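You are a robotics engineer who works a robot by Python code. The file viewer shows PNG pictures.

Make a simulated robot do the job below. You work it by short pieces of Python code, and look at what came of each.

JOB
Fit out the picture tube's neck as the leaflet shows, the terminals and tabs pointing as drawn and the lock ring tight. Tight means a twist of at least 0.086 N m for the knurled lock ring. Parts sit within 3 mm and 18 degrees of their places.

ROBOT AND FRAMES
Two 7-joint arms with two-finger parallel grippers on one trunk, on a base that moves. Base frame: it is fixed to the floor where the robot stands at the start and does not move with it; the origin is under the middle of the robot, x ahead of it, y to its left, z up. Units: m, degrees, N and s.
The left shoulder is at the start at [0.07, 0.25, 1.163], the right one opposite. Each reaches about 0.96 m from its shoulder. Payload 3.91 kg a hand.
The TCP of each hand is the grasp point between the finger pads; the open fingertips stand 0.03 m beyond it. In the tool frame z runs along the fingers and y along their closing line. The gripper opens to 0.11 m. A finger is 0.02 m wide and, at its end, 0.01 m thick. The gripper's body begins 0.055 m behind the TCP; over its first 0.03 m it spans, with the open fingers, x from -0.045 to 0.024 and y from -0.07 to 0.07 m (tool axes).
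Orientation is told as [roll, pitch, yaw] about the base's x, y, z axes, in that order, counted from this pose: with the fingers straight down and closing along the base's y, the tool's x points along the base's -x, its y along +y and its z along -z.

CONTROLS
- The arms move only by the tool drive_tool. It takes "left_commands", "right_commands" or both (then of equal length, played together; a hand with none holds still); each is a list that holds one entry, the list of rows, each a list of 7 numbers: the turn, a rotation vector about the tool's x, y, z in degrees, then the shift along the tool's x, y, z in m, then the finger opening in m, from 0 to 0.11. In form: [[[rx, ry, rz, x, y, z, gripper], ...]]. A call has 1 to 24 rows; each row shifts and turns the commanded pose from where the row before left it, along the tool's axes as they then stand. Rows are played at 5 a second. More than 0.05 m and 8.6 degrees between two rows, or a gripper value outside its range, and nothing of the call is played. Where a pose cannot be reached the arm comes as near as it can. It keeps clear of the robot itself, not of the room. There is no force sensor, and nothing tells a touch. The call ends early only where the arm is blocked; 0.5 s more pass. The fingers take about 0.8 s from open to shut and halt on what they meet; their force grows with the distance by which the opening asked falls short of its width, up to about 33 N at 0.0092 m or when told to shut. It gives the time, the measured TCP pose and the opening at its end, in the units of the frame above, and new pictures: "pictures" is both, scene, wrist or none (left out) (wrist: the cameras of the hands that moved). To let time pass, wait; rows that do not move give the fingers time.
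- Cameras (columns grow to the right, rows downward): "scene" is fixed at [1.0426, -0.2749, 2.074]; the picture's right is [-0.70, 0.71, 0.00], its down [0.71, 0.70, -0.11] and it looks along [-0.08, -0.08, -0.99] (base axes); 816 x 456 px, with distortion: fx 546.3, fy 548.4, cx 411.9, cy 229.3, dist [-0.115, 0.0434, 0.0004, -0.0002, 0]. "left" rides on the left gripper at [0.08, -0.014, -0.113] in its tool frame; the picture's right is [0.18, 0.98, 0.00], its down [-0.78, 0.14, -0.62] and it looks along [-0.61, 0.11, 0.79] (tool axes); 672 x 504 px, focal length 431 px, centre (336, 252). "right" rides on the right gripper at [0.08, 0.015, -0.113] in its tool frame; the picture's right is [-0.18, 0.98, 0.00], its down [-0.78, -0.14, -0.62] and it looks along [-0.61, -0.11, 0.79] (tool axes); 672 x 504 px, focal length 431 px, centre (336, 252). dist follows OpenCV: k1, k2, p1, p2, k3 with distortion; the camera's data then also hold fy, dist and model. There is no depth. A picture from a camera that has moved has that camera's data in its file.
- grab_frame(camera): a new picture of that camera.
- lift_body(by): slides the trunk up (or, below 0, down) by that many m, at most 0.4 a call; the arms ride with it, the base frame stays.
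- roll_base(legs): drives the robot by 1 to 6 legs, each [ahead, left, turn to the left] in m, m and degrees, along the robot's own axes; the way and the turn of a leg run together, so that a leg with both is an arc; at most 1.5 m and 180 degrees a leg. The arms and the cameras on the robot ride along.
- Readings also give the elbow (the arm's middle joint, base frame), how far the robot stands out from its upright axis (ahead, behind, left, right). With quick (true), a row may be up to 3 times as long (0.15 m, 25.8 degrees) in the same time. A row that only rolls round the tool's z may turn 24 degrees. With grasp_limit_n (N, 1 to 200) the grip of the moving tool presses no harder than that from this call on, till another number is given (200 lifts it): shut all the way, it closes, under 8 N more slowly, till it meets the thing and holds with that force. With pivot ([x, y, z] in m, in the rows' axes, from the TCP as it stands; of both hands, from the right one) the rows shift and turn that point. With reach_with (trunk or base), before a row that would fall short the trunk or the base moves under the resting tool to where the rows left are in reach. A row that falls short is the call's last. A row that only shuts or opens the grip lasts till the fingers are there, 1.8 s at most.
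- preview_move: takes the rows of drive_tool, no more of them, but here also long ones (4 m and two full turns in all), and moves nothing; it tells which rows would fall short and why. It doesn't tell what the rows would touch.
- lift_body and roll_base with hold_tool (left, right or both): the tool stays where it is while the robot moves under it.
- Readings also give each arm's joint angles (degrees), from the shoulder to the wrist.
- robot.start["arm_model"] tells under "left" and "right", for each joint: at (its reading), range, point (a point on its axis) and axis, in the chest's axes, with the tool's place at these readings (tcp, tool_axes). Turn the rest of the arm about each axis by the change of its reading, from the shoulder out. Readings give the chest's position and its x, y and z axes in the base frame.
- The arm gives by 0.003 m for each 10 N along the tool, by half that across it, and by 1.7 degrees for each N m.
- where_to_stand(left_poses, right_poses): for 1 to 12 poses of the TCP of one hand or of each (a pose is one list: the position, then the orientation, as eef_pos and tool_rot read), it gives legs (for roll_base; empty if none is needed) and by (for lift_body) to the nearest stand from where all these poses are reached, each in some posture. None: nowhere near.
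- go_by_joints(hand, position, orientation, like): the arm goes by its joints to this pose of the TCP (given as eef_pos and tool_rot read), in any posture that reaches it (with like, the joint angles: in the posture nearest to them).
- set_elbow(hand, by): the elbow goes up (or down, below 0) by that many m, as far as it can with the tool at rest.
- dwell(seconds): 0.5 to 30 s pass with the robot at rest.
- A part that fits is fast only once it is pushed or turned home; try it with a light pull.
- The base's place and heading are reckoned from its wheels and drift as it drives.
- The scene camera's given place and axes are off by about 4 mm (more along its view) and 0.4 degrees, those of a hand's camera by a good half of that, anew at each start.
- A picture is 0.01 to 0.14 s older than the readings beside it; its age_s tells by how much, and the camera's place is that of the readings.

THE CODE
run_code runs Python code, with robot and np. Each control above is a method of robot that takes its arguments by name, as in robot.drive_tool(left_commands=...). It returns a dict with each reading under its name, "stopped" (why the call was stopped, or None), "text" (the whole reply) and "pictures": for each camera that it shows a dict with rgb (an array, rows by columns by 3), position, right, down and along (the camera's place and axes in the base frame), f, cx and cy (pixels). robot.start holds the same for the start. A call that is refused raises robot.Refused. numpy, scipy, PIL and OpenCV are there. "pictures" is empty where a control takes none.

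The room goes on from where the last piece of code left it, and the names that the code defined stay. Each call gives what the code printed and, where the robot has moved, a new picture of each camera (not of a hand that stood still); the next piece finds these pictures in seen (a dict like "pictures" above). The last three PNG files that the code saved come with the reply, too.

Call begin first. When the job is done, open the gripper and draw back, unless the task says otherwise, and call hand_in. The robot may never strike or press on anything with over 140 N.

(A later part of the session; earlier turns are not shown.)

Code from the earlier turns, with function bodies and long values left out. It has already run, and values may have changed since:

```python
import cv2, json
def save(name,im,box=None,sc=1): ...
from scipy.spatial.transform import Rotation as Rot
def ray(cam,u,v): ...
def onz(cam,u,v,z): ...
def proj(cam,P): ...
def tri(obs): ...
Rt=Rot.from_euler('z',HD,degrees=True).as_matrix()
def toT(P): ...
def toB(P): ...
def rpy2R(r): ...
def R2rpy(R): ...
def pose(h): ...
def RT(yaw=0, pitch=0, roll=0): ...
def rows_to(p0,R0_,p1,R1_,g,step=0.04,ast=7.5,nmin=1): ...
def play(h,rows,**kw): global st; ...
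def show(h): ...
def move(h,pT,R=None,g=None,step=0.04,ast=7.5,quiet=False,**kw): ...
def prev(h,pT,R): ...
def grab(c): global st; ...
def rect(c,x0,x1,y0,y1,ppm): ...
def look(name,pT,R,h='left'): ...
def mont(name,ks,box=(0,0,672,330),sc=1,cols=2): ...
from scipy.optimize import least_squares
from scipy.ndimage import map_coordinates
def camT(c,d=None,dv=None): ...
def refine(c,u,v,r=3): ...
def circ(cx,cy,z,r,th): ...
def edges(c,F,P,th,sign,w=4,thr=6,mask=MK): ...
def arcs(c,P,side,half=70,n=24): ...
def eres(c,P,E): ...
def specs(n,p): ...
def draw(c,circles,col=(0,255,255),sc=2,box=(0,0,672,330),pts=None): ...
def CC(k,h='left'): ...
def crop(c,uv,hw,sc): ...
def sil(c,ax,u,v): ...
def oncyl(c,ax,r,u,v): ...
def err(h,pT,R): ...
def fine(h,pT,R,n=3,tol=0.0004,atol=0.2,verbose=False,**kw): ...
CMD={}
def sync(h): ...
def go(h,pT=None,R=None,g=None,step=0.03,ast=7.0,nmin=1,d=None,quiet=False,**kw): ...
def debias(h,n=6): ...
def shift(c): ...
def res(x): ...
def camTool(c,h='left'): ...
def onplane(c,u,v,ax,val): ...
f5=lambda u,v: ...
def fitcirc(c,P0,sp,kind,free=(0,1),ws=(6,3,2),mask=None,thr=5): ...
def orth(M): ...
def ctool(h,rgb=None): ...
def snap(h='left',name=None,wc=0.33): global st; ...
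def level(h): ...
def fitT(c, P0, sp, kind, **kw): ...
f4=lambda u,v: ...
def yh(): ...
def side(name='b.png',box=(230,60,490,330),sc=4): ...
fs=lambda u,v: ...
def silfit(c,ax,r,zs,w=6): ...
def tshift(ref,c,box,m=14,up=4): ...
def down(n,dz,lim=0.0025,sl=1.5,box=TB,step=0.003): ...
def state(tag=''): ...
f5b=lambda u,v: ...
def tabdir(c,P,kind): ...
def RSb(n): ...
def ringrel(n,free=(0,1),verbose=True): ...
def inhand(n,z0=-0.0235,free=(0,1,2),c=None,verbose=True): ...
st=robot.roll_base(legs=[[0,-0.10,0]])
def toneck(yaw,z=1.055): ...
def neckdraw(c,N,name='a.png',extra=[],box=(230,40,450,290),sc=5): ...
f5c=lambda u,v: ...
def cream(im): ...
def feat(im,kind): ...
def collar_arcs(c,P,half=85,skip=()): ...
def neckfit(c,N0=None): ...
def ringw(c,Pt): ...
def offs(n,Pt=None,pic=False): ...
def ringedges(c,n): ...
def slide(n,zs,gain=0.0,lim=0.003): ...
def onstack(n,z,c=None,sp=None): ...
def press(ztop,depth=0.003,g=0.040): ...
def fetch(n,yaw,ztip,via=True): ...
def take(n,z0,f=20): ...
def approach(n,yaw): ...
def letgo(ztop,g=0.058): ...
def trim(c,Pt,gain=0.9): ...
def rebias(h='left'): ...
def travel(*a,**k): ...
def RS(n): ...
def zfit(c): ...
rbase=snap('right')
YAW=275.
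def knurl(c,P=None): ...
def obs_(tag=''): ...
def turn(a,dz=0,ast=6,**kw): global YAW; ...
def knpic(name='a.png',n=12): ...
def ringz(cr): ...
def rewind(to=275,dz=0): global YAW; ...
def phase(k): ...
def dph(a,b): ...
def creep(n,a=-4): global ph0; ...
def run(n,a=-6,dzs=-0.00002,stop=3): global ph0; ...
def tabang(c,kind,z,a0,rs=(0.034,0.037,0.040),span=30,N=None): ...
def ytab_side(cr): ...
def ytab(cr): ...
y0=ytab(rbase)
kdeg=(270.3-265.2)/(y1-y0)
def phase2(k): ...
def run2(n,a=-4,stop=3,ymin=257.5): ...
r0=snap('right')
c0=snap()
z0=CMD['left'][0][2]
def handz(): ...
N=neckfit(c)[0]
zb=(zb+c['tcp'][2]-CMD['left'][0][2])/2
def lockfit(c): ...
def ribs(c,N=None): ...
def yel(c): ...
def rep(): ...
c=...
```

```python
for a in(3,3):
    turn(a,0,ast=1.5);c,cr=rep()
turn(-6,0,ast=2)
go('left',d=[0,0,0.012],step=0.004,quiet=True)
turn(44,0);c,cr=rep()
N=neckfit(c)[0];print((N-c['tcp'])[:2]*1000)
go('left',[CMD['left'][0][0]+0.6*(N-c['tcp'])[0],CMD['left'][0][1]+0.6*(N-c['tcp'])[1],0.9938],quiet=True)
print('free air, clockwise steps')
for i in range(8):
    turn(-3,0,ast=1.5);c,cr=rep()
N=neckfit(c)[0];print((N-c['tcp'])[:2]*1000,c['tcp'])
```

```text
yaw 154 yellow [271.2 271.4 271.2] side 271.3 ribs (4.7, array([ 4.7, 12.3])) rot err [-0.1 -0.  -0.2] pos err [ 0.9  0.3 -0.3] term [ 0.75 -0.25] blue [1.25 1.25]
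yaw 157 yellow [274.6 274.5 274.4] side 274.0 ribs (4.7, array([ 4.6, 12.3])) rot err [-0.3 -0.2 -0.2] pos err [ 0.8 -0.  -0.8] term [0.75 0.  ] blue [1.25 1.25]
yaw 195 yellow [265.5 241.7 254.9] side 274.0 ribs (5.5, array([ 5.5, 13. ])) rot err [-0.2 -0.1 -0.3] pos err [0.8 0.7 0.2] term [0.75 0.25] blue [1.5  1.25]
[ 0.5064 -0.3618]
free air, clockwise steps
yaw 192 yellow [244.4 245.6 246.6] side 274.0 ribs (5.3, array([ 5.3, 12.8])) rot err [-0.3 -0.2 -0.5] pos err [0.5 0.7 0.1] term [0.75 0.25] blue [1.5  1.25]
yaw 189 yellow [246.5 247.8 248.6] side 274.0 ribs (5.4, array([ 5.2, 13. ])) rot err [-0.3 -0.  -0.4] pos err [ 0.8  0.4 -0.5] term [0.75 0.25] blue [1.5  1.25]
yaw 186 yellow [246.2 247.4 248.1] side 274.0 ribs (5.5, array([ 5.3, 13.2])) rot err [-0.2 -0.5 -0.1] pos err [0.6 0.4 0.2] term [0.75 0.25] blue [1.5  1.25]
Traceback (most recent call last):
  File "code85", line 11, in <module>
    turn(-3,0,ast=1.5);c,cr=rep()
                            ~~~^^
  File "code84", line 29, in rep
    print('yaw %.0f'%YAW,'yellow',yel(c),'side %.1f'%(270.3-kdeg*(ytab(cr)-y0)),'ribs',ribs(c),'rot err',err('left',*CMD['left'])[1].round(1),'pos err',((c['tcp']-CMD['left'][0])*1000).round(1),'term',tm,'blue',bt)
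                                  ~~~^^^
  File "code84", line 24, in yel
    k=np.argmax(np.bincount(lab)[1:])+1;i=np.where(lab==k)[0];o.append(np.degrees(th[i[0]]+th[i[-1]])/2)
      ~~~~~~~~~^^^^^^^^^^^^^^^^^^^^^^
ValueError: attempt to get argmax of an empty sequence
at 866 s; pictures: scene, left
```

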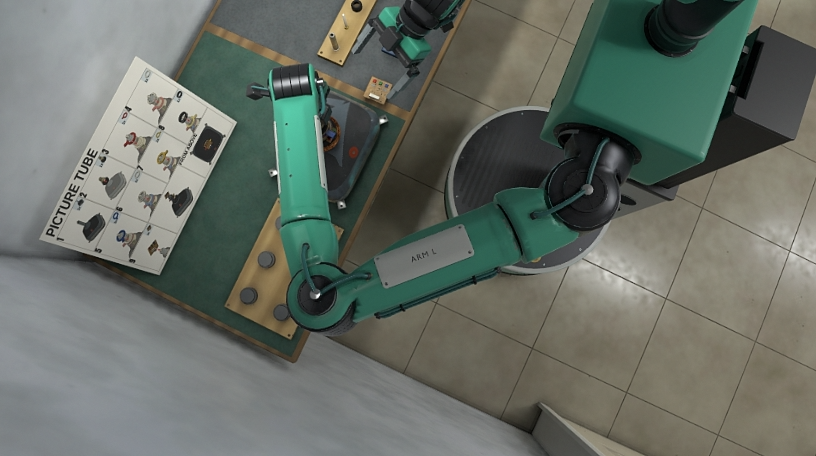

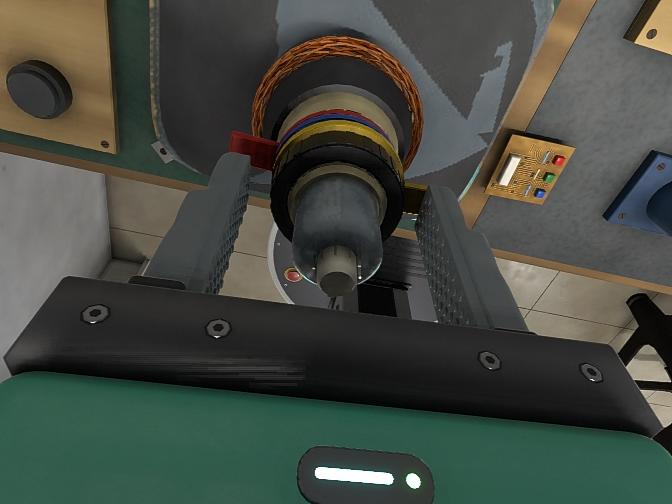

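```python
def rep():
    c=snap();cr=snap('right');tm=tshift(rbase,cr,(372,112,405,150),m=10)[:2];bt=tshift(rbase,cr,(382,150,415,170),m=10)[:2]
    ya=270.3-kdeg*(ytab(cr)-y0);rb=ribs(c);lag=np.degrees(Rot.from_matrix(c['R']@CMD['left'][1].T@Rt).as_rotvec())[2]
    print('yaw %.0f'%YAW,'yellow %.1f'%ya,'ribs',rb,'lag %.2f'%lag,'pos err',((c['tcp']-CMD['left'][0])*1000).round(1),'open',st['left_opening'],'term',tm,'blue',bt)
    return ya,rb[0],lag,tm
base=[]
for i in range(7):
    turn(-3,0,ast=1.5);base.append(rep()[2])
print('free lag',np.mean(base))
c=snap();N=neckfit(c)[0];print((N-c['tcp'])[:2]*1000,c['tcp'])
go('left',g=0.0,grasp_limit_n=12,quiet=True);go('left',nmin=3,quiet=True)
ya,rb0,lag,tm=rep();tot=0;cnt=0;lags=[]
for i in range(16):
    turn(-3,0,ast=1.5);ya,rb,lag,tm=rep();d_=-dph(rb,rb0);rb0=rb;tot+=d_;lags.append(lag);print('    ring turned %.1f sum %.1f'%(d_,tot))
    cnt=cnt+1 if d_<0.7 else 0
    if cnt>=3 or ya<260 or np.abs(tm).max()>2.5: break
```

```text
yaw 180 yellow 274.0 ribs (5.1, array([ 5. , 12.7])) lag -0.07 pos err [1.  0.5 0.1] open 0.0664 term [0.75 0.  ] blue [1.5  1.25]
yaw 177 yellow 274.0 ribs (4.6, array([ 4.6, 12.1])) lag -0.27 pos err [ 0.7 -0.1 -0.2] open 0.0664 term [0.75 0.  ] blue [1.5  1.25]
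yaw 174 yellow 274.0 ribs (5.0, array([ 4.8, 12.8])) lag -0.51 pos err [0.6 0.3 0.3] open 0.0664 term [0.75 0.  ] blue [1.5  1.25]
yaw 171 yellow 274.0 ribs (4.8, array([ 4.9, 12.2])) lag -0.50 pos err [ 1.   0.5 -0.3] open 0.0664 term [0.75 0.  ] blue [1.5  1.25]
yaw 168 yellow 274.0 ribs (4.7, array([ 4.8, 12.1])) lag -0.46 pos err [ 0.  -0.1 -0.4] open 0.0664 term [0.75 0.  ] blue [1.5  1.25]
yaw 165 yellow 274.0 ribs (4.7, array([ 4.7, 12.2])) lag -0.44 pos err [ 0.7  0.4 -0. ] open 0.0664 term [0.75 0.  ] blue [1.5  1.25]
yaw 162 yellow 274.0 ribs (4.5, array([ 4.5, 12. ])) lag -0.41 pos err [-0.   0.3 -0.7] open 0.0664 term [0.75 0.  ] blue [1.5  1.25]
free lag -0.381071383179211
[ 0.5186 -0.4858] [0.9247 0.651  0.9931]
yaw 162 yellow 273.7 ribs (4.7, array([ 4.7, 12.2])) lag -0.44 pos err [ 0.5 -0.1 -0.2] open 0.049 term [0.75 0.  ] blue [1.5  1.25]
yaw 159 yellow 272.3 ribs (2.1, array([2.1, 9.6])) lag -0.27 pos err [ 0.3 -0.2 -0.3] open 0.049 term [0.75 0.  ] blue [1.5  1.25]
    ring turned 2.6 sum 2.6
yaw 156 yellow 271.3 ribs (13.9, array([13.9,  6.3])) lag -0.35 pos err [ 0.6 -0.  -0.5] open 0.049 term [0.75 0.  ] blue [1.5 1.5]
    ring turned 3.2 sum 5.8
yaw 153 yellow 269.6 ribs (10.6, array([10.6,  3.1])) lag -0.46 pos err [ 0.4 -0.  -0.3] open 0.049 term [1. 0.] blue [2.  1.5]
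    ring turned 3.3 sum 9.1
yaw 150 yellow 268.3 ribs (8.0, array([8.1, 0.4])) lag -0.15 pos err [ 0.4  0.3 -0.5] open 0.049 term [0.75 0.25] blue [1.75 1.75]
    ring turned 2.6 sum 11.7
yaw 147 yellow 266.6 ribs (5.0, array([ 4.9, 12.5])) lag -0.27 pos err [ 0.4 -0.  -0.1] open 0.049 term [0.75 0.  ] blue [1.75 1.75]
    ring turned 3.0 sum 14.7
yaw 144 yellow 265.5 ribs (2.2, array([2.3, 9.6])) lag -0.05 pos err [ 0.8  0.1 -0.5] open 0.049 term [0.75 0.  ] blue [2. 2.]
    ring turned 2.8 sum 17.5
yaw 141 yellow 263.8 ribs (14.1, array([14.2,  6.6])) lag -0.28 pos err [ 0.2  0.4 -0.5] open 0.049 term [0.75 0.  ] blue [2. 2.]
    ring turned 3.1 sum 20.6
yaw 138 yellow 261.8 ribs (11.3, array([11.5,  3.7])) lag -0.42 pos err [ 0.3  0.3 -0.6] open 0.049 term [0.5 0. ] blue [2.25 2.25]
    ring turned 2.8 sum 23.4
yaw 135 yellow 260.4 ribs (8.1, array([8.3, 0.5])) lag -0.47 pos err [ 0.4  0.6 -0.5] open 0.049 term [0.75 0.  ] blue [2.5  2.25]
    ring turned 3.2 sum 26.6
yaw 132 yellow 258.7 ribs (5.7, array([ 5.9, 13. ])) lag -0.26 pos err [ 0.5  0.3 -0.8] open 0.049 term [0.75 0.  ] blue [2.5 2.5]
    ring turned 2.4 sum 29.0
at 902 s; pictures: scene, left
```

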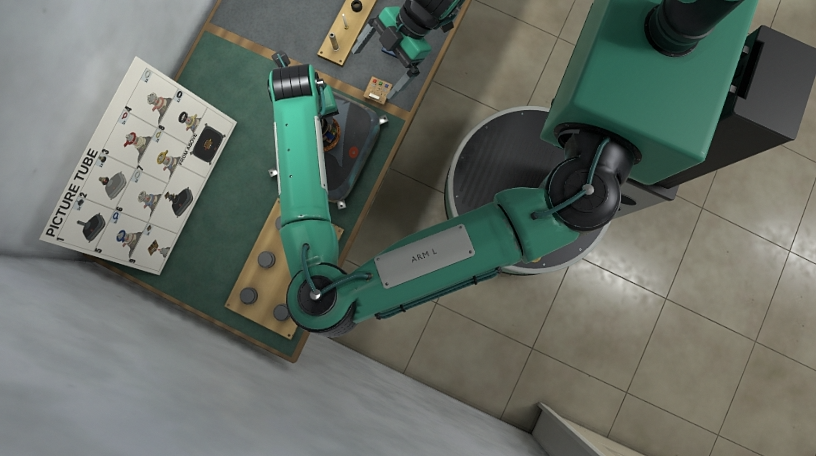

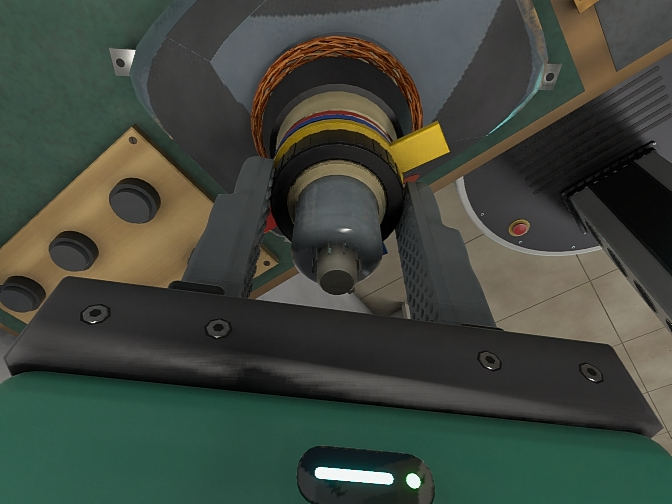

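```python
def nudge(target):
    """open hand; one finger pushes the yellow tab anticlockwise to the given heading"""
    go('left',g=0.066,quiet=True);go('left',nmin=2,quiet=True)
    turn(128-YAW,0)
    c=snap();y=yel(c).mean();print('yellow',y,'ribs',ribs(c));assert y>252
    go('left',[CMD['left'][0][0],CMD['left'][0][1],0.9868],step=0.002,quiet=True)
    turn(y-121-YAW,0,ast=2)
    while True:
        c=snap();y=yel(c).mean();lag=err('left',*CMD['left'])[1][2];print('  yaw %.0f yellow %.1f'%(YAW,y),'ribs',ribs(c)[0],'lag %.1f'%lag,((c['tcp']-CMD['left'][0])*1000).round(1))
        if y>target-1 or YAW>target-114 or lag<-1.2: break
        turn(min(4,target-y),0,ast=1.5)
    turn(-5,0,ast=2);go('left',[CMD['left'][0][0],CMD['left'][0][1],0.9938],step=0.003,quiet=True)
nudge(283)
cr=side('c.png',box=(280,130,420,250),sc=7)
```

```text
yellow 261.0 ribs (5.4, array([ 5.3, 12.9]))
  yaw 140 yellow 261.6 ribs 5.6 lag -0.2 [0.2 0.6 0.1]
  yaw 144 yellow 261.4 ribs 4.9 lag -0.8 [ 0.3  0.3 -0.3]
  yaw 148 yellow 261.6 ribs 5.2 lag -0.6 [-0.6  0.3 -0.4]
  yaw 152 yellow 261.8 ribs 5.1 lag -1.2 [-3.   1.5 -0.4]
  yaw 156 yellow 261.7 ribs 4.9 lag -1.8 [-3.7  2.   0.3]
at 916 s; pictures: scene, left, c.png
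```

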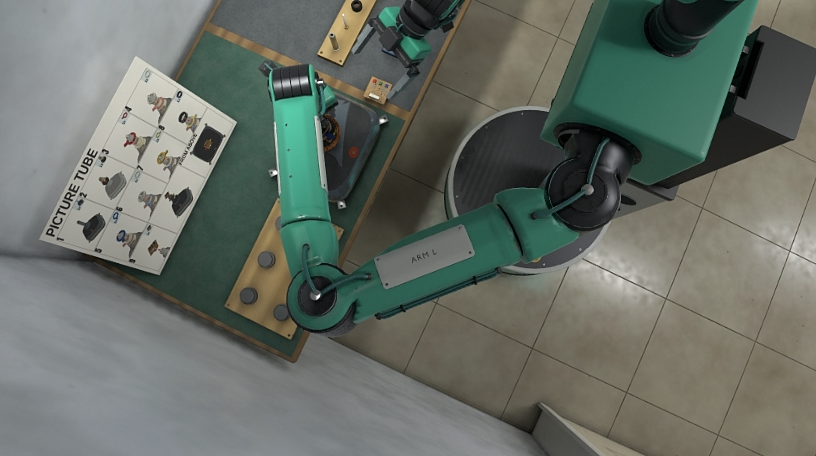

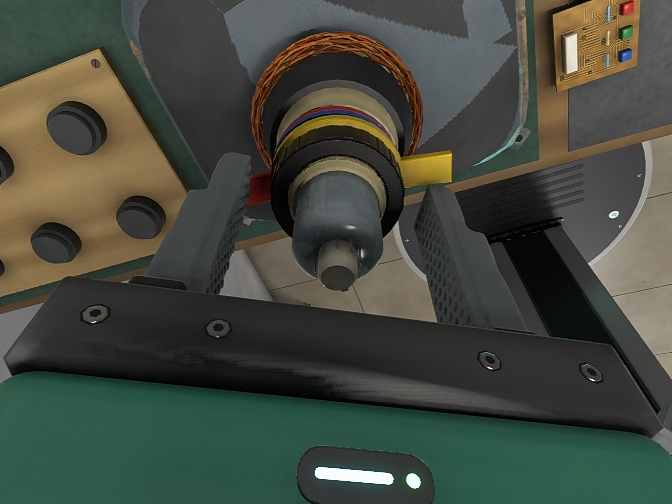

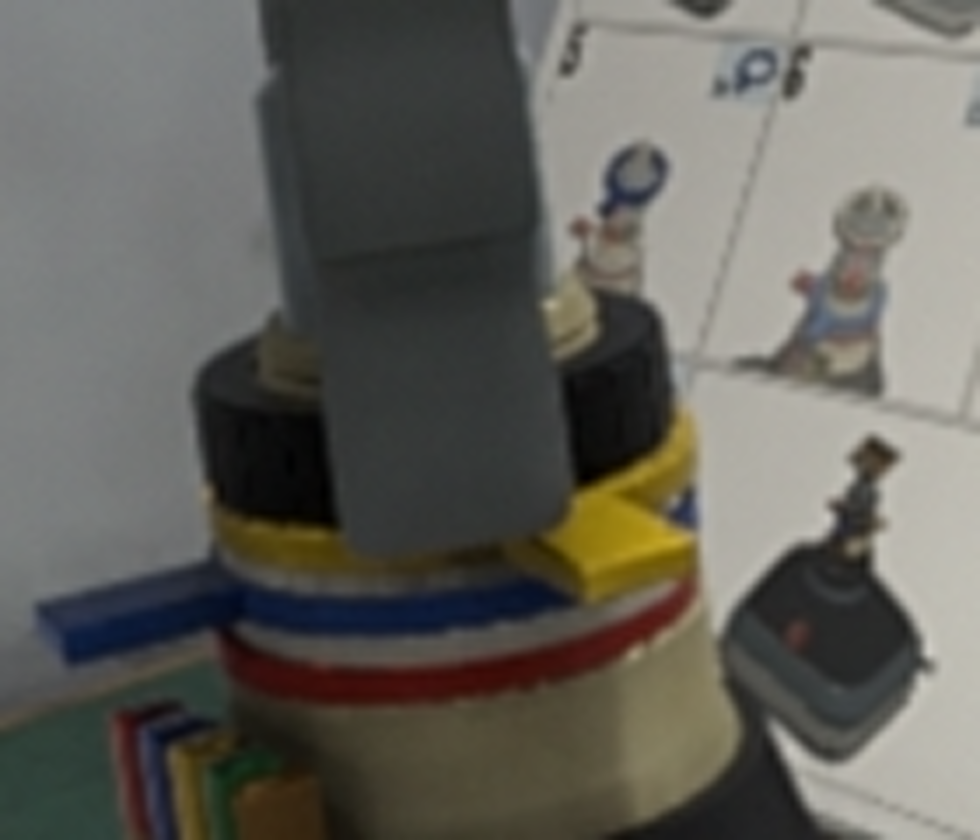

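```python
turn(175-YAW,0)
base=[]
for i in range(6):
    turn(-2,0,ast=1);base.append(rep()[2])
print('free lag',np.mean(base))
c=snap();N=neckfit(c)[0];print((N-c['tcp'])[:2]*1000,c['tcp'])
go('left',g=0.0,grasp_limit_n=12,quiet=True);go('left',nmin=3,quiet=True)
ya0,rb0,lag,tm=rep();tot=0;cnt=0;lags=[]
for i in range(14):
    turn(-2,0,ast=1);ya,rb,lag,tm=rep();d_=-dph(rb,rb0);rb0=rb;tot+=d_;lags.append(lag);print('    ring turned %.1f sum %.1f'%(d_,tot))
    cnt=cnt+1 if d_<0.6 else 0
    if cnt>=4 or ya<ya0-4.5 or np.abs(tm).max()>2.5 or lag>0.5: break
```

```text
yaw 173 yellow 259.1 ribs (4.9, array([ 4.9, 12.3])) lag -0.46 pos err [ 0.4 -0.1 -0.7] open 0.0657 term [0.5 0. ] blue [2.5 2.5]
yaw 171 yellow 259.1 ribs (4.8, array([ 4.9, 12.3])) lag -0.55 pos err [ 1.1  0.2 -0.4] open 0.0657 term [0.5 0. ] blue [2.5 2.5]
yaw 169 yellow 259.1 ribs (4.9, array([ 4.8, 12.6])) lag -0.33 pos err [ 0.6 -0.2  0.2] open 0.0657 term [0.5 0. ] blue [2.5 2.5]
yaw 167 yellow 259.1 ribs (4.9, array([ 4.9, 12.3])) lag -0.58 pos err [ 1.2  0.1 -0.2] open 0.0657 term [0.5 0. ] blue [2.25 2.5 ]
yaw 165 yellow 259.4 ribs (5.0, array([ 5.2, 12.4])) lag -0.29 pos err [0.3 0.1 0. ] open 0.0657 term [0.5  0.25] blue [2.25 2.5 ]
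yaw 163 yellow 259.1 ribs (4.6, array([ 4.8, 11.9])) lag -0.25 pos err [ 0.9 -0.1 -0.5] open 0.0657 term [0.5 0. ] blue [2.25 2.5 ]
free lag -0.41049601829074295
[ 0.7001 -0.1289] [0.9257 0.6506 0.9933]
yaw 163 yellow 258.7 ribs (4.8, array([ 4.8, 12.3])) lag -0.49 pos err [ 0.7 -0.2  0.6] open 0.0486 term [0.5  0.25] blue [2.25 2.5 ]
yaw 161 yellow 257.0 ribs (2.8, array([ 2.8, 10.3])) lag -0.40 pos err [ 0.4 -0.1  0.9] open 0.0486 term [0.5  0.25] blue [2.25 2.75]
    ring turned 2.0 sum 2.0
yaw 159 yellow 255.7 ribs (0.7, array([0.7, 8.2])) lag -0.34 pos err [0.7 0.1 0.5] open 0.0486 term [0.5 0. ] blue [2.5  2.75]
    ring turned 2.1 sum 4.1
yaw 157 yellow 254.0 ribs (14.0, array([14.1,  6.5])) lag -0.24 pos err [0.6 0.1 0.5] open 0.0486 term [0.5 0. ] blue [2.75 2.75]
    ring turned 1.7 sum 5.8
at 939 s; pictures: scene, left
```

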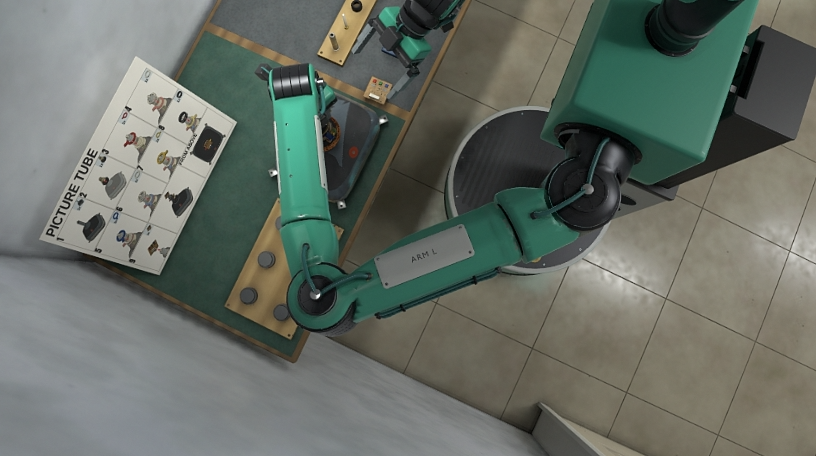

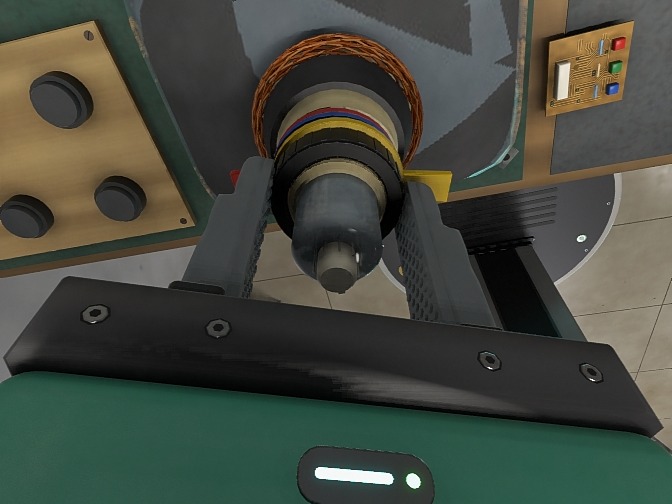

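```python
def rawR():
    c=robot.grab_frame(camera='left')['pictures']['left']
    return Rt.T@orth(np.array([c['right'],c['down'],c['along']]).T)
FM=np.zeros((504,672),np.uint8);FM[5:270,5:667]=255
cv2.fillPoly(FM,[np.array([(120,275),(170,185),(215,140),(235,20),(440,20),(470,175),(540,300),(540,330),(120,330)])],0)
def imgrot(a,b):
    """turn of the hand about the vertical between two pictures (deg, + anticlockwise), from fixed things near the table"""
    ga,gb=[cv2.cvtColor(x['rgb'],cv2.COLOR_RGB2GRAY) for x in(a,b)]
    p=cv2.goodFeaturesToTrack(ga,400,0.01,5,mask=FM);q,ok,e=cv2.calcOpticalFlowPyrLK(ga,gb,p,None,winSize=(17,17),maxLevel=2)
    p,q=p[ok[:,0]>0,0],q[ok[:,0]>0,0]
    X=np.array([onz(a,u,v,0.772) for u,v in p]);k=X[:,0]>0.79;X,q,p=X[k],q[k],p[k]
    def rs(x):
        R=Rot.from_rotvec(np.radians(x[:3])).as_matrix()
        return np.r_[(proj(a,(X-a['tcp']-x[3:]*0.001)@R+a['tcp'])-q).ravel()/0.1,x[:2]/0.1,x[3:]/0.5]
    f=least_squares(rs,np.zeros(6),loss='cauchy');return f.x.round(3),len(X)
def springback():
    a=snap();Ra=rawR();q0=st['left_joint angles'][6]
    go('left',g=0.058,quiet=True);go('left',nmin=2,quiet=True)
    b=snap();Rb=rawR()
    x,n=imgrot(a,b)
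    print('spring: image',x,n,'camera axes',np.degrees(Rot.from_matrix(Rb@Ra.T).as_rotvec()).round(2),'q7',q0,st['left_joint angles'][6],'ribs',ribs(a)[0],ribs(b)[0])
    return x[2]
springback()
print('control: grip and let go without turning')
go('left',g=0.0,grasp_limit_n=12,quiet=True);go('left',nmin=3,quiet=True);springback()
c=snap();print(yel(c))
```

```text
spring: image [ 0.068  0.006 -0.531 -0.167 -0.955 -0.297] 185 camera axes [ 0.09  0.   -0.41] q7 34.6 34.1 ribs 14.1 13.5
control: grip and let go without turning
spring: image [-0.024  0.058 -0.503  0.133  0.298 -0.167] 203 camera axes [-0.17  0.12 -0.44] q7 34.7 34.1 ribs 13.6 13.4
[263.5 262.2 260.1]
at 946 s; pictures: scene, left
```

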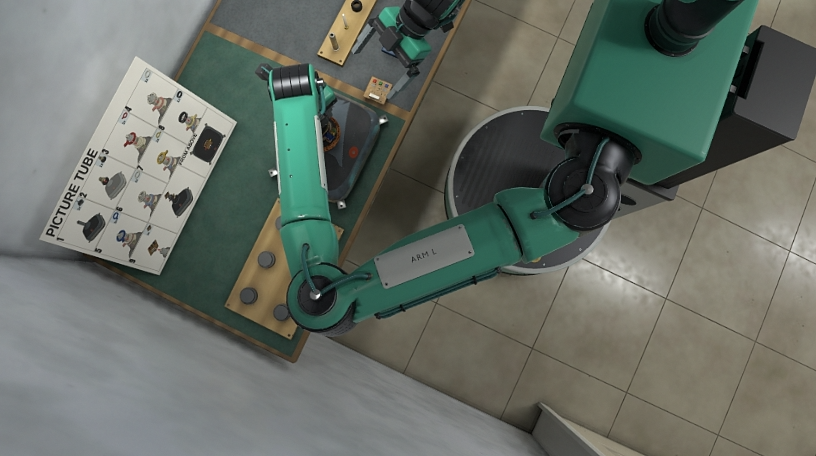

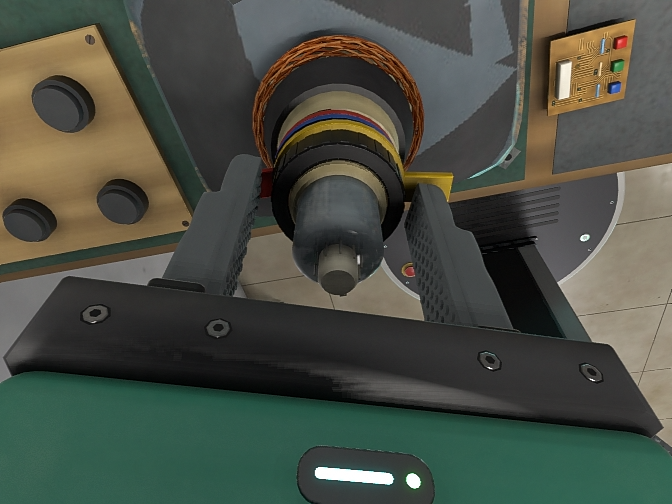

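```python
import inspect
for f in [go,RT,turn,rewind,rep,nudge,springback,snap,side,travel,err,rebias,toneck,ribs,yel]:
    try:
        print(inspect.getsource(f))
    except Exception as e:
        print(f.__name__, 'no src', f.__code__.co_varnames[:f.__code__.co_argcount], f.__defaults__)
print(CMD, YAW)
c=snap('left','cur'); save('cur_l',c['rgb'])
side('cur_s')
```

```text
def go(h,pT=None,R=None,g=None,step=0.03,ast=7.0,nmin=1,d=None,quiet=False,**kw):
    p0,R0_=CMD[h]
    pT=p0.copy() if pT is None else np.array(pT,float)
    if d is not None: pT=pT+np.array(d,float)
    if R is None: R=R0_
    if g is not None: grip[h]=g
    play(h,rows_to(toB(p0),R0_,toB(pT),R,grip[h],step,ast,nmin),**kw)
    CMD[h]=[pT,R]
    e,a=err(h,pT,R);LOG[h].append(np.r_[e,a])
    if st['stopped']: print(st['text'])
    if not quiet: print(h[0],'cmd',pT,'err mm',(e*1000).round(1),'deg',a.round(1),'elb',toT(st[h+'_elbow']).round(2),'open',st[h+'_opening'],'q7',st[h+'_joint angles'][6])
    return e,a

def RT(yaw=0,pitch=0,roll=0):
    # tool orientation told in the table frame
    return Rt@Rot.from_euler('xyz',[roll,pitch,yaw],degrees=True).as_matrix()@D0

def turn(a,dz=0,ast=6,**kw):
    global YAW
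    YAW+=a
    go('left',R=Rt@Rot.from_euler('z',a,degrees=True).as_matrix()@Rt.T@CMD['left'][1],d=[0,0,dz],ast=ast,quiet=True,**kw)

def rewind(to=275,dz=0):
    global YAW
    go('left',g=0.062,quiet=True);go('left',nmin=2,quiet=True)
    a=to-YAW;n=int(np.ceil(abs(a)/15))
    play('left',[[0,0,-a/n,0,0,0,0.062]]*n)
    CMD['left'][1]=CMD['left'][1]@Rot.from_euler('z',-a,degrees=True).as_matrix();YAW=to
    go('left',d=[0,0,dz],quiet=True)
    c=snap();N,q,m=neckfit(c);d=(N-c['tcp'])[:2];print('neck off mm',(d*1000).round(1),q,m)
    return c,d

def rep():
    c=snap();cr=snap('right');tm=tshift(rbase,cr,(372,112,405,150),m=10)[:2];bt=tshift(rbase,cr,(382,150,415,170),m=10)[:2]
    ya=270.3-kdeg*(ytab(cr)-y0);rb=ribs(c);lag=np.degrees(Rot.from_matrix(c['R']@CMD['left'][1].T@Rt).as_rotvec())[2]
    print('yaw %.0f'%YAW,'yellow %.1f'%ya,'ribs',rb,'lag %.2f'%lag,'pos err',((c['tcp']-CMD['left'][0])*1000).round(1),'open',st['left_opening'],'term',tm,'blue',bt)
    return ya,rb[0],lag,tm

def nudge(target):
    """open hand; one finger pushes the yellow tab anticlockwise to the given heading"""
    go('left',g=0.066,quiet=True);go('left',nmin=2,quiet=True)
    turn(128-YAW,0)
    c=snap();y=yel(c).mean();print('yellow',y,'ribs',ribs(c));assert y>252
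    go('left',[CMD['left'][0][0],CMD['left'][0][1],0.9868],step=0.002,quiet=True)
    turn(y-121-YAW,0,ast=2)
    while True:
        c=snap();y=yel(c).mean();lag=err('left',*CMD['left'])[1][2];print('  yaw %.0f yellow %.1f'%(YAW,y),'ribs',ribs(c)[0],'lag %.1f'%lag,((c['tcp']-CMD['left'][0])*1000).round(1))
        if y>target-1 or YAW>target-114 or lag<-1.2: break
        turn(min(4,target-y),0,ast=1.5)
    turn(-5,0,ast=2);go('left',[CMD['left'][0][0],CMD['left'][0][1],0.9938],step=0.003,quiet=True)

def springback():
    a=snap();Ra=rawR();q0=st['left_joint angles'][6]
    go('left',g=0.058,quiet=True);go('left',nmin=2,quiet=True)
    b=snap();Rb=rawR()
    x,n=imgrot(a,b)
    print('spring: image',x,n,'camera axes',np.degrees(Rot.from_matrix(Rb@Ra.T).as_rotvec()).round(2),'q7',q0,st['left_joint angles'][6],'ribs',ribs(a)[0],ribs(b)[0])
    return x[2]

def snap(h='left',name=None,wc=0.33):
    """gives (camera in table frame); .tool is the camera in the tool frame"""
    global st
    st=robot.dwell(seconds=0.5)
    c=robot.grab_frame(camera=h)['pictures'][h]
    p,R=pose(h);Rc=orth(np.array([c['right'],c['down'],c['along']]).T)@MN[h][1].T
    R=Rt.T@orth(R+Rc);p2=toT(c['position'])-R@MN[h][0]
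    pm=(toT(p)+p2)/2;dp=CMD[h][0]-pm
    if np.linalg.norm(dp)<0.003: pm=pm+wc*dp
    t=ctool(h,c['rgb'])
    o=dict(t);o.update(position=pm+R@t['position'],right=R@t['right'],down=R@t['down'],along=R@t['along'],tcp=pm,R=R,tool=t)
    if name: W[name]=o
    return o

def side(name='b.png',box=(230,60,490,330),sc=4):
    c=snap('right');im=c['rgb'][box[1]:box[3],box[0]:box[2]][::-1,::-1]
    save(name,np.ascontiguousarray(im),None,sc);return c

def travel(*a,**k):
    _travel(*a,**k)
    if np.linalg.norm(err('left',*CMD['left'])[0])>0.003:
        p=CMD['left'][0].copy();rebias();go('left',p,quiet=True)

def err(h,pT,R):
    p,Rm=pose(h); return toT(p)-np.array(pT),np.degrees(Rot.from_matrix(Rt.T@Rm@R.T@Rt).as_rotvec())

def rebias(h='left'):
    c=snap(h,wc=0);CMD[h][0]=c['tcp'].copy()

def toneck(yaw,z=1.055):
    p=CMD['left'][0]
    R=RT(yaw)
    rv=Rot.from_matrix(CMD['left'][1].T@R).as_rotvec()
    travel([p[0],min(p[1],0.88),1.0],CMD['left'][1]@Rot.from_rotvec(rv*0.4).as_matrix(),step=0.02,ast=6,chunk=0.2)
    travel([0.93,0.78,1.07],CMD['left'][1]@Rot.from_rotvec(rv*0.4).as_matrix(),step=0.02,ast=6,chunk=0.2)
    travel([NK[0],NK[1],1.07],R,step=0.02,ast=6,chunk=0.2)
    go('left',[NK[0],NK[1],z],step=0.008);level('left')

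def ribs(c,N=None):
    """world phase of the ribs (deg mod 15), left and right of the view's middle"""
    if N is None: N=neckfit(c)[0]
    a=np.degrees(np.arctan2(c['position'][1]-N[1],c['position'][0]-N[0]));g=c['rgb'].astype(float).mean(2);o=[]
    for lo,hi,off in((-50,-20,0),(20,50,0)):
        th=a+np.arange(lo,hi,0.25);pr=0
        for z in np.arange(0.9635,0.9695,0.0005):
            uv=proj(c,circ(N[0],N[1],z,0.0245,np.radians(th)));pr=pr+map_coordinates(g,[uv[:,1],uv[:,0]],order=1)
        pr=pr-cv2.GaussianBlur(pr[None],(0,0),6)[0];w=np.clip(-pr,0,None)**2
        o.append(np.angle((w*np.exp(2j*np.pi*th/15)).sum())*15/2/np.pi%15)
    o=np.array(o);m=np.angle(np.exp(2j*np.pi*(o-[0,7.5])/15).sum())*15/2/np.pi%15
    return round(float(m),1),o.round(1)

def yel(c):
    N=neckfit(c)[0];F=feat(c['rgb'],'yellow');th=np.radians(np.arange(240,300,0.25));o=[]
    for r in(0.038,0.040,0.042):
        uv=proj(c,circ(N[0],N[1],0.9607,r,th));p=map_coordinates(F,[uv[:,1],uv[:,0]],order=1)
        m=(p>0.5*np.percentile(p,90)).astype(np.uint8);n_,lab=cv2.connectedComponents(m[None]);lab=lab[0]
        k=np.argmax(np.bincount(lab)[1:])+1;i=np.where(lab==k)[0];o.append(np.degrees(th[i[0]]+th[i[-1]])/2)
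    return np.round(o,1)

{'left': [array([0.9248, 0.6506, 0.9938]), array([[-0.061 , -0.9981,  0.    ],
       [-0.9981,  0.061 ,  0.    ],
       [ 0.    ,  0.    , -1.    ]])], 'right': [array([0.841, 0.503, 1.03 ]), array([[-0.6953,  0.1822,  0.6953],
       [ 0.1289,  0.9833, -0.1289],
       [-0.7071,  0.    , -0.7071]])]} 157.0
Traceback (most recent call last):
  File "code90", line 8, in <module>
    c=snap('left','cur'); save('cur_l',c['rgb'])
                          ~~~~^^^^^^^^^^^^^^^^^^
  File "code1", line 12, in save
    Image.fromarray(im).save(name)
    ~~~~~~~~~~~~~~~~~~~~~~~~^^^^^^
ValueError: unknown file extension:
at 947 s; pictures: scene
```

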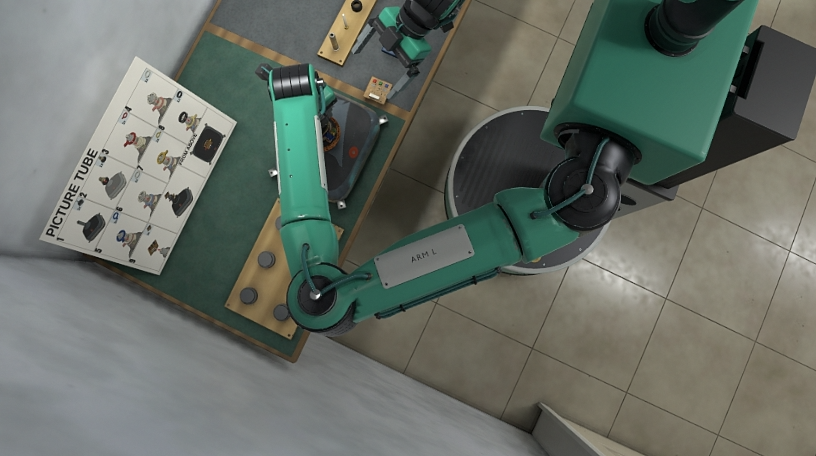

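```python
c=snap('left','cur'); save('a.png',c['rgb'],None,2)
side('b.png')
rep()
```

```text
yaw 157 yellow 253.6 ribs (13.5, array([13.6,  6. ])) lag -0.84 pos err [ 0.3 -0.  -0.3] open 0.0573 term [0.5 0. ] blue [2.75 3.  ]
at 949 s; pictures: scene, a.png, b.png
```

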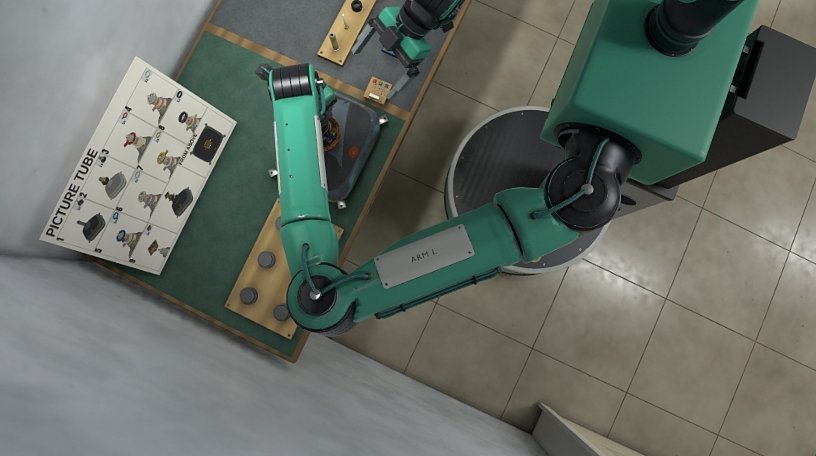

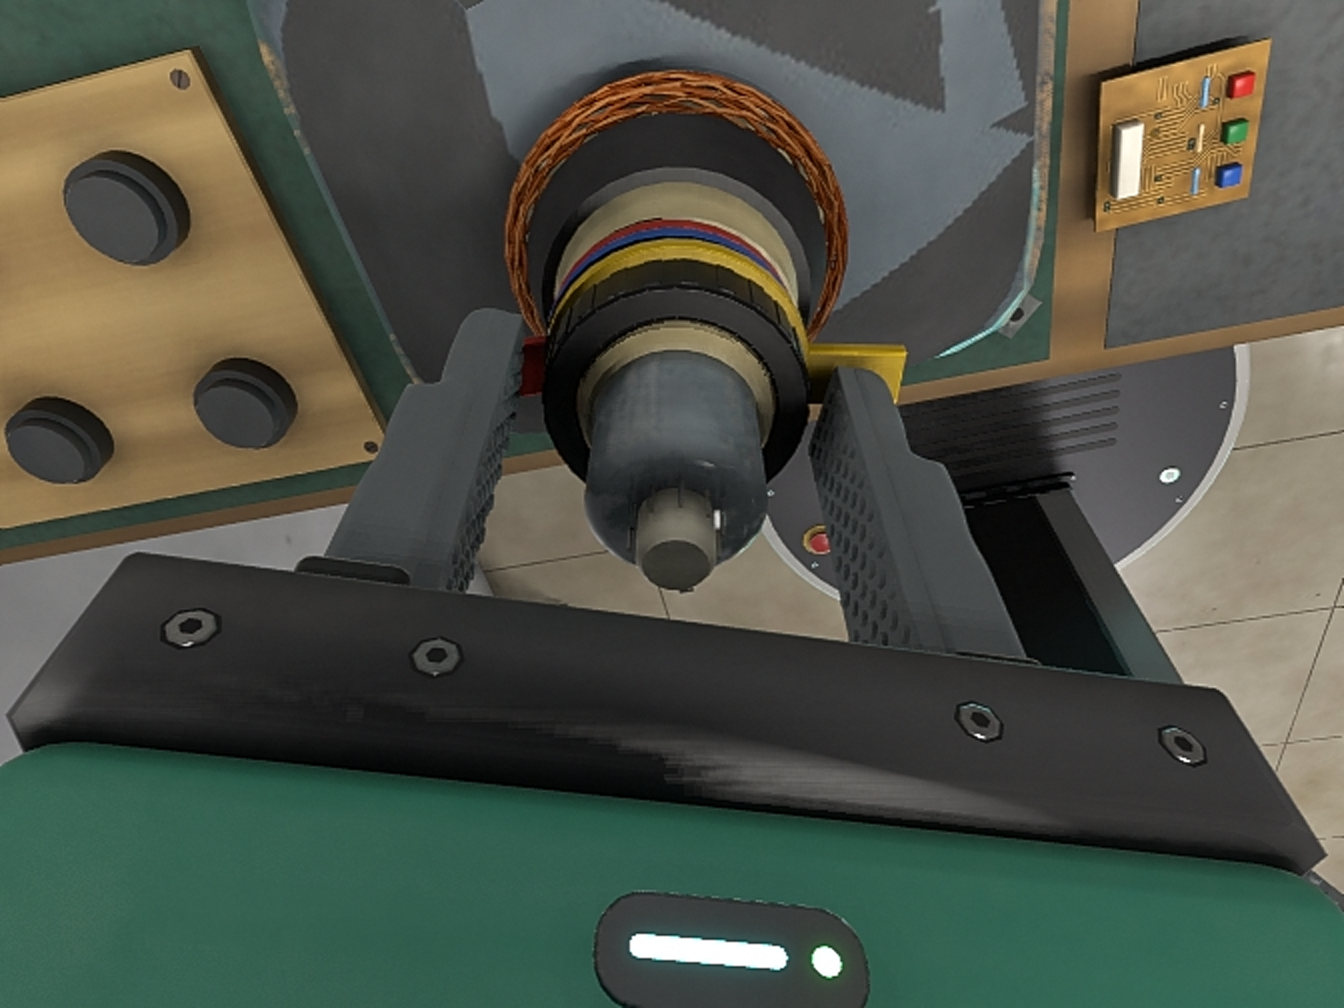

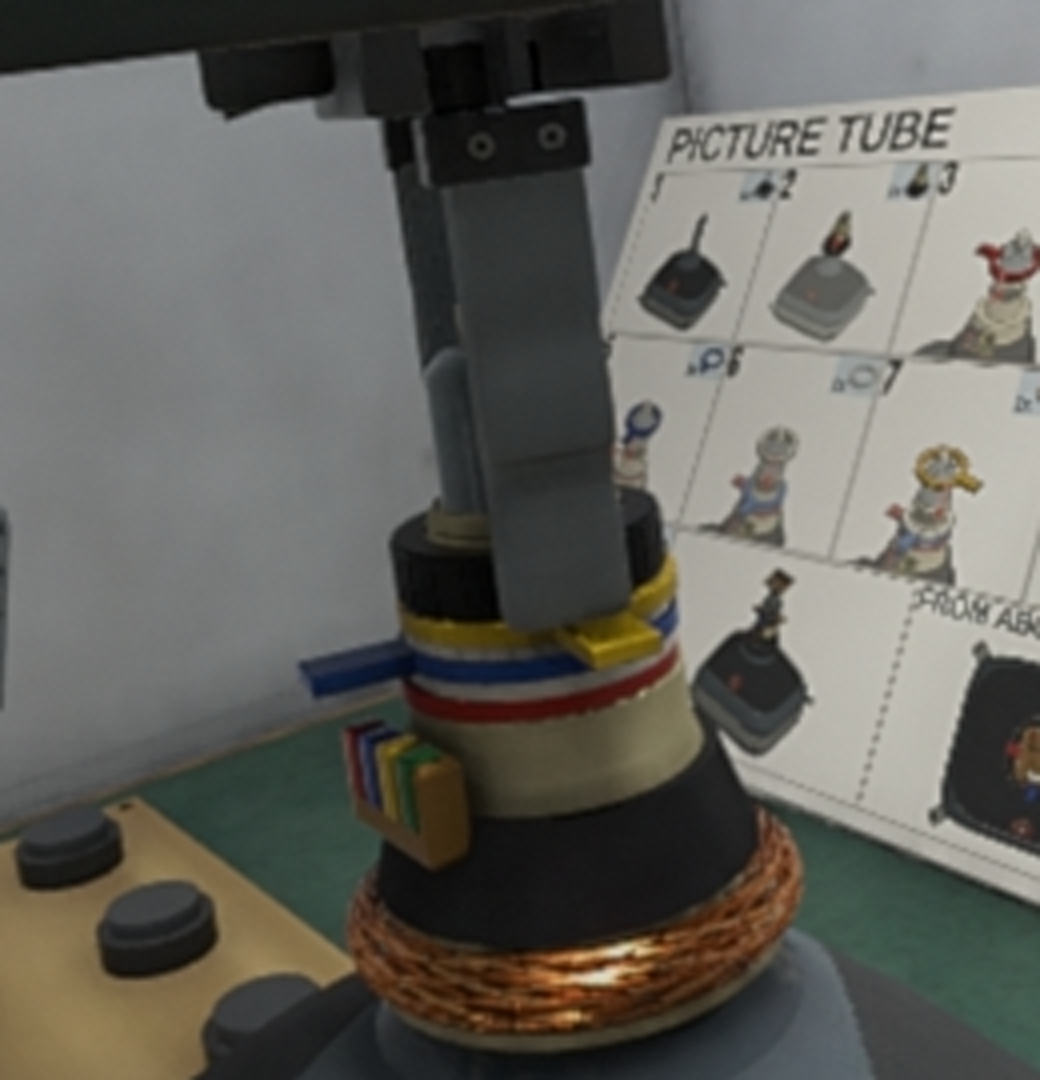

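```python
def loop(steps,ref,y0_):
    out=[]
    for a in steps:
        turn(a,0,ast=2)
        c=snap();x,n=imgrot(ref,c);lag=np.degrees(Rot.from_matrix(c['R']@CMD['left'][1].T@Rt).as_rotvec())[2]
        print('cmd %+.1f'%(YAW-y0_),'img %+.3f'%x[2],'deficit %+.3f'%(x[2]-(YAW-y0_)),'rest',x[[0,1,3,4,5]].round(2),'lag %.2f'%lag,'q7',st['left_joint angles'][6],'open',st['left_opening'],'ribs',ribs(c)[0])
        out.append((YAW-y0_,x[2],lag,c))
    return out
ref0=snap();Y0=YAW
L_open=loop([-1,-1,-1,1,1,1,1,1,-1,-1],ref0,Y0)
```

```text
cmd -1.0 img -0.524 deficit +0.476 rest [ 0.03  0.04 -0.87 -0.42 -0.08] lag -0.38 q7 33.6 open 0.0573 ribs 13.3
cmd -2.0 img -1.564 deficit +0.436 rest [ 0.12  0.08 -0.53 -1.77 -0.27] lag -0.33 q7 32.5 open 0.0573 ribs 13.2
cmd -3.0 img -2.599 deficit +0.401 rest [ 0.24  0.33  0.23 -2.36 -0.76] lag -0.34 q7 31.4 open 0.0573 ribs 13.6
cmd -2.0 img -1.793 deficit +0.207 rest [ 0.07 -0.02 -0.93 -1.44  0.08] lag -0.50 q7 32.4 open 0.0573 ribs 13.6
cmd -1.0 img -0.765 deficit +0.235 rest [-0.03  0.01 -0.48 -1.61 -0.16] lag -0.52 q7 33.3 open 0.0573 ribs 13.2
cmd +0.0 img +0.256 deficit +0.256 rest [-0.21  0.12  0.01 -0.42 -0.29] lag -0.63 q7 34.2 open 0.0573 ribs 13.3
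cmd +1.0 img +1.300 deficit +0.300 rest [-0.13 -0.04 -0.09  0.15  0.49] lag -0.55 q7 35.6 open 0.0573 ribs 13.6
cmd +2.0 img +2.356 deficit +0.356 rest [-0.41 -0.13  0.03  0.91  0.52] lag -0.52 q7 36.5 open 0.0573 ribs 13.6
cmd +1.0 img +1.337 deficit +0.337 rest [-0.37 -0.02  0.32  0.89  0.42] lag -0.57 q7 35.4 open 0.0573 ribs 13.4
cmd +0.0 img +0.251 deficit +0.251 rest [-0.21 -0.06  0.03  0.04  0.21] lag -0.55 q7 34.2 open 0.0573 ribs 13.4
at 959 s; pictures: scene
```

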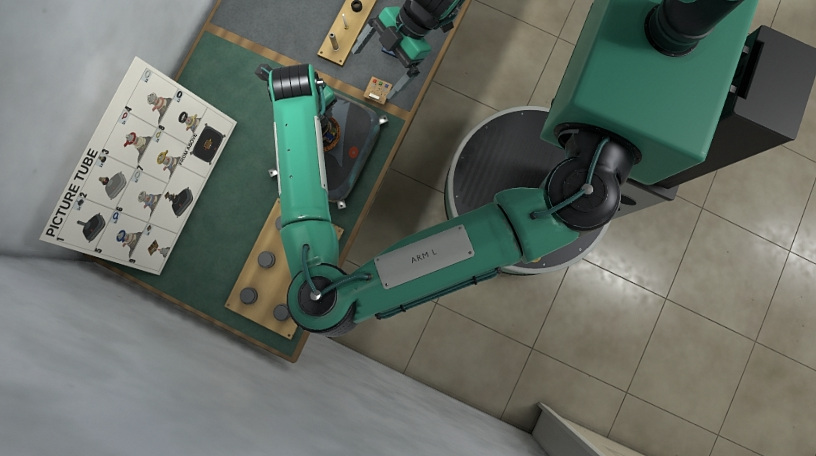

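```python
ref1=snap()
go('left',g=0.0,grasp_limit_n=12,quiet=True);go('left',nmin=3,quiet=True)
c=snap();print('grip',imgrot(ref1,c),st['left_opening'],ribs(c))
L_g=loop([1,1,1,1,-1,-1,-1,-1,-1,-1],ref1,Y0)
rep()
```

```text
grip (array([-0.062,  0.18 ,  0.095, -0.13 ,  0.007, -0.272]), 182) 0.0484 (13.7, array([13.7,  6.1]))
cmd +1.0 img +0.848 deficit -0.152 rest [-0.18  0.1  -0.06  0.62 -0.04] lag -0.76 q7 35.0 open 0.0486 ribs 13.9
cmd +2.0 img +2.166 deficit +0.166 rest [-0.47  0.1  -0.12  2.37 -0.01] lag -0.46 q7 36.3 open 0.0481 ribs 14.7
cmd +3.0 img +3.060 deficit +0.060 rest [-0.03  0.4   0.86  0.37 -0.39] lag -0.38 q7 37.3 open 0.048 ribs 0.2
cmd +4.0 img +4.318 deficit +0.318 rest [-1.1  -0.03 -1.    6.53 -0.78] lag -0.55 q7 38.3 open 0.048 ribs 0.7
cmd +3.0 img +3.129 deficit +0.129 rest [-0.68 -0.14 -0.53  3.72  0.36] lag -0.63 q7 37.2 open 0.048 ribs 14.5
cmd +2.0 img +2.125 deficit +0.125 rest [-0.48 -0.09 -0.37  2.35 -0.21] lag -0.53 q7 36.3 open 0.048 ribs 13.9
cmd +1.0 img +1.094 deficit +0.094 rest [-0.19 -0.    0.04  0.57 -0.23] lag -0.52 q7 35.5 open 0.048 ribs 12.8
cmd +0.0 img +0.146 deficit +0.146 rest [-0.11 -0.03 -0.18 -0.39 -0.18] lag -0.33 q7 34.5 open 0.048 ribs 12.1
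cmd -1.0 img -0.785 deficit +0.215 rest [-0.07 -0.02 -0.26 -0.9  -0.33] lag -0.34 q7 33.5 open 0.048 ribs 10.9
cmd -2.0 img -1.695 deficit +0.305 rest [-0.02  0.08  0.09 -1.32 -0.44] lag -0.17 q7 32.7 open 0.048 ribs 10.2
yaw 155 yellow 249.9 ribs (10.1, array([10.1,  2.5])) lag -0.29 pos err [ 0.5  0.1 -0.3] open 0.048 term [0.75 0.25] blue [3.25 3.25]
at 973 s; pictures: scene, left
```

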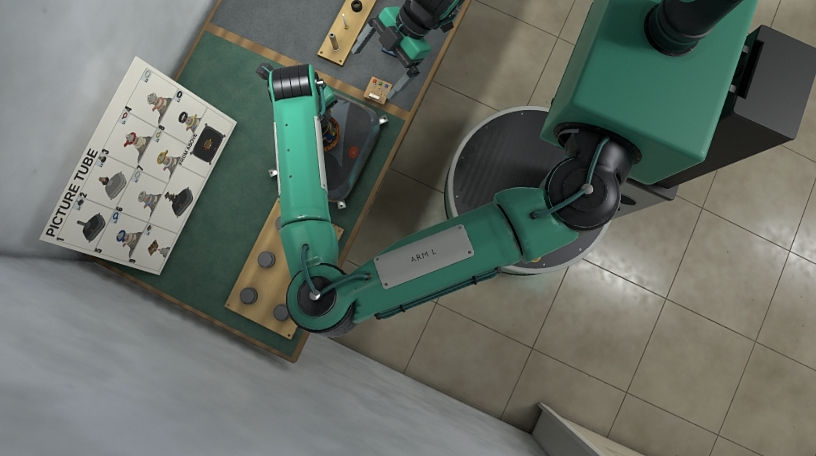

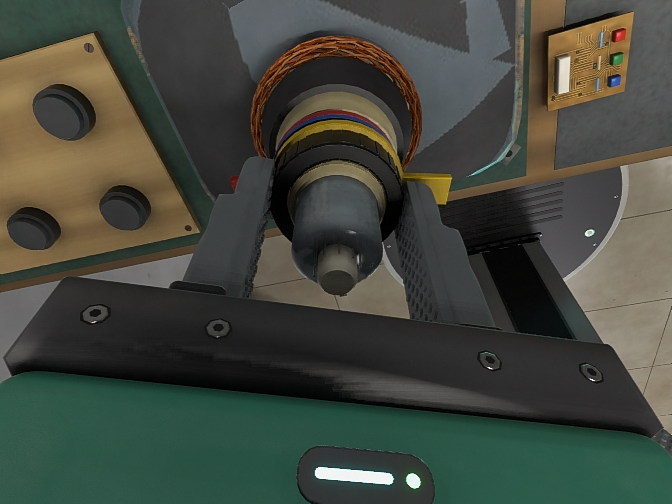

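```python
HIST=[]
for i in range(8):
    turn(5,0,ast=2.5);HIST.append((YAW,)+tuple(rep()[:3]))
side('b.png')
```

```text
yaw 160 yellow 252.3 ribs (12.4, array([12.4,  4.9])) lag -0.72 pos err [ 0.5  0.6 -0.2] open 0.0477 term [0.5  0.25] blue [2.75 3.  ]
yaw 165 yellow 255.0 ribs (2.2, array([2.1, 9.7])) lag -0.78 pos err [0.6 0.2 0. ] open 0.0482 term [0.25 0.25] blue [2.25 2.75]
yaw 170 yellow 257.4 ribs (7.0, array([ 7. , 14.4])) lag -0.62 pos err [ 0.4  0.3 -0.1] open 0.0482 term [0.25 0.25] blue [2.5 2.5]
yaw 175 yellow 258.7 ribs (11.7, array([11.7,  4.2])) lag -0.91 pos err [ 0.4  0.6 -0.2] open 0.0482 term [0.5 0. ] blue [2.5  2.25]
yaw 180 yellow 260.8 ribs (2.0, array([2. , 9.6])) lag -0.73 pos err [0.1 0.4 0.2] open 0.0479 term [0.75 0.25] blue [2.75 2.25]
yaw 185 yellow 262.1 ribs (7.3, array([ 7.1, 14.9])) lag -0.63 pos err [ 0.3  0.1 -0. ] open 0.0479 term [0.5 0. ] blue [2.25 2.  ]
yaw 190 yellow 263.8 ribs (12.2, array([12.2,  4.6])) lag -0.72 pos err [ 0.2  0.  -0.3] open 0.0479 term [0.5  0.25] blue [2.25 2.  ]
yaw 195 yellow 265.9 ribs (2.0, array([2. , 9.5])) lag -0.69 pos err [ 0.8  0.6 -0. ] open 0.048 term [0.5  0.25] blue [1.75 1.75]
at 989 s; pictures: scene, left, b.png
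```

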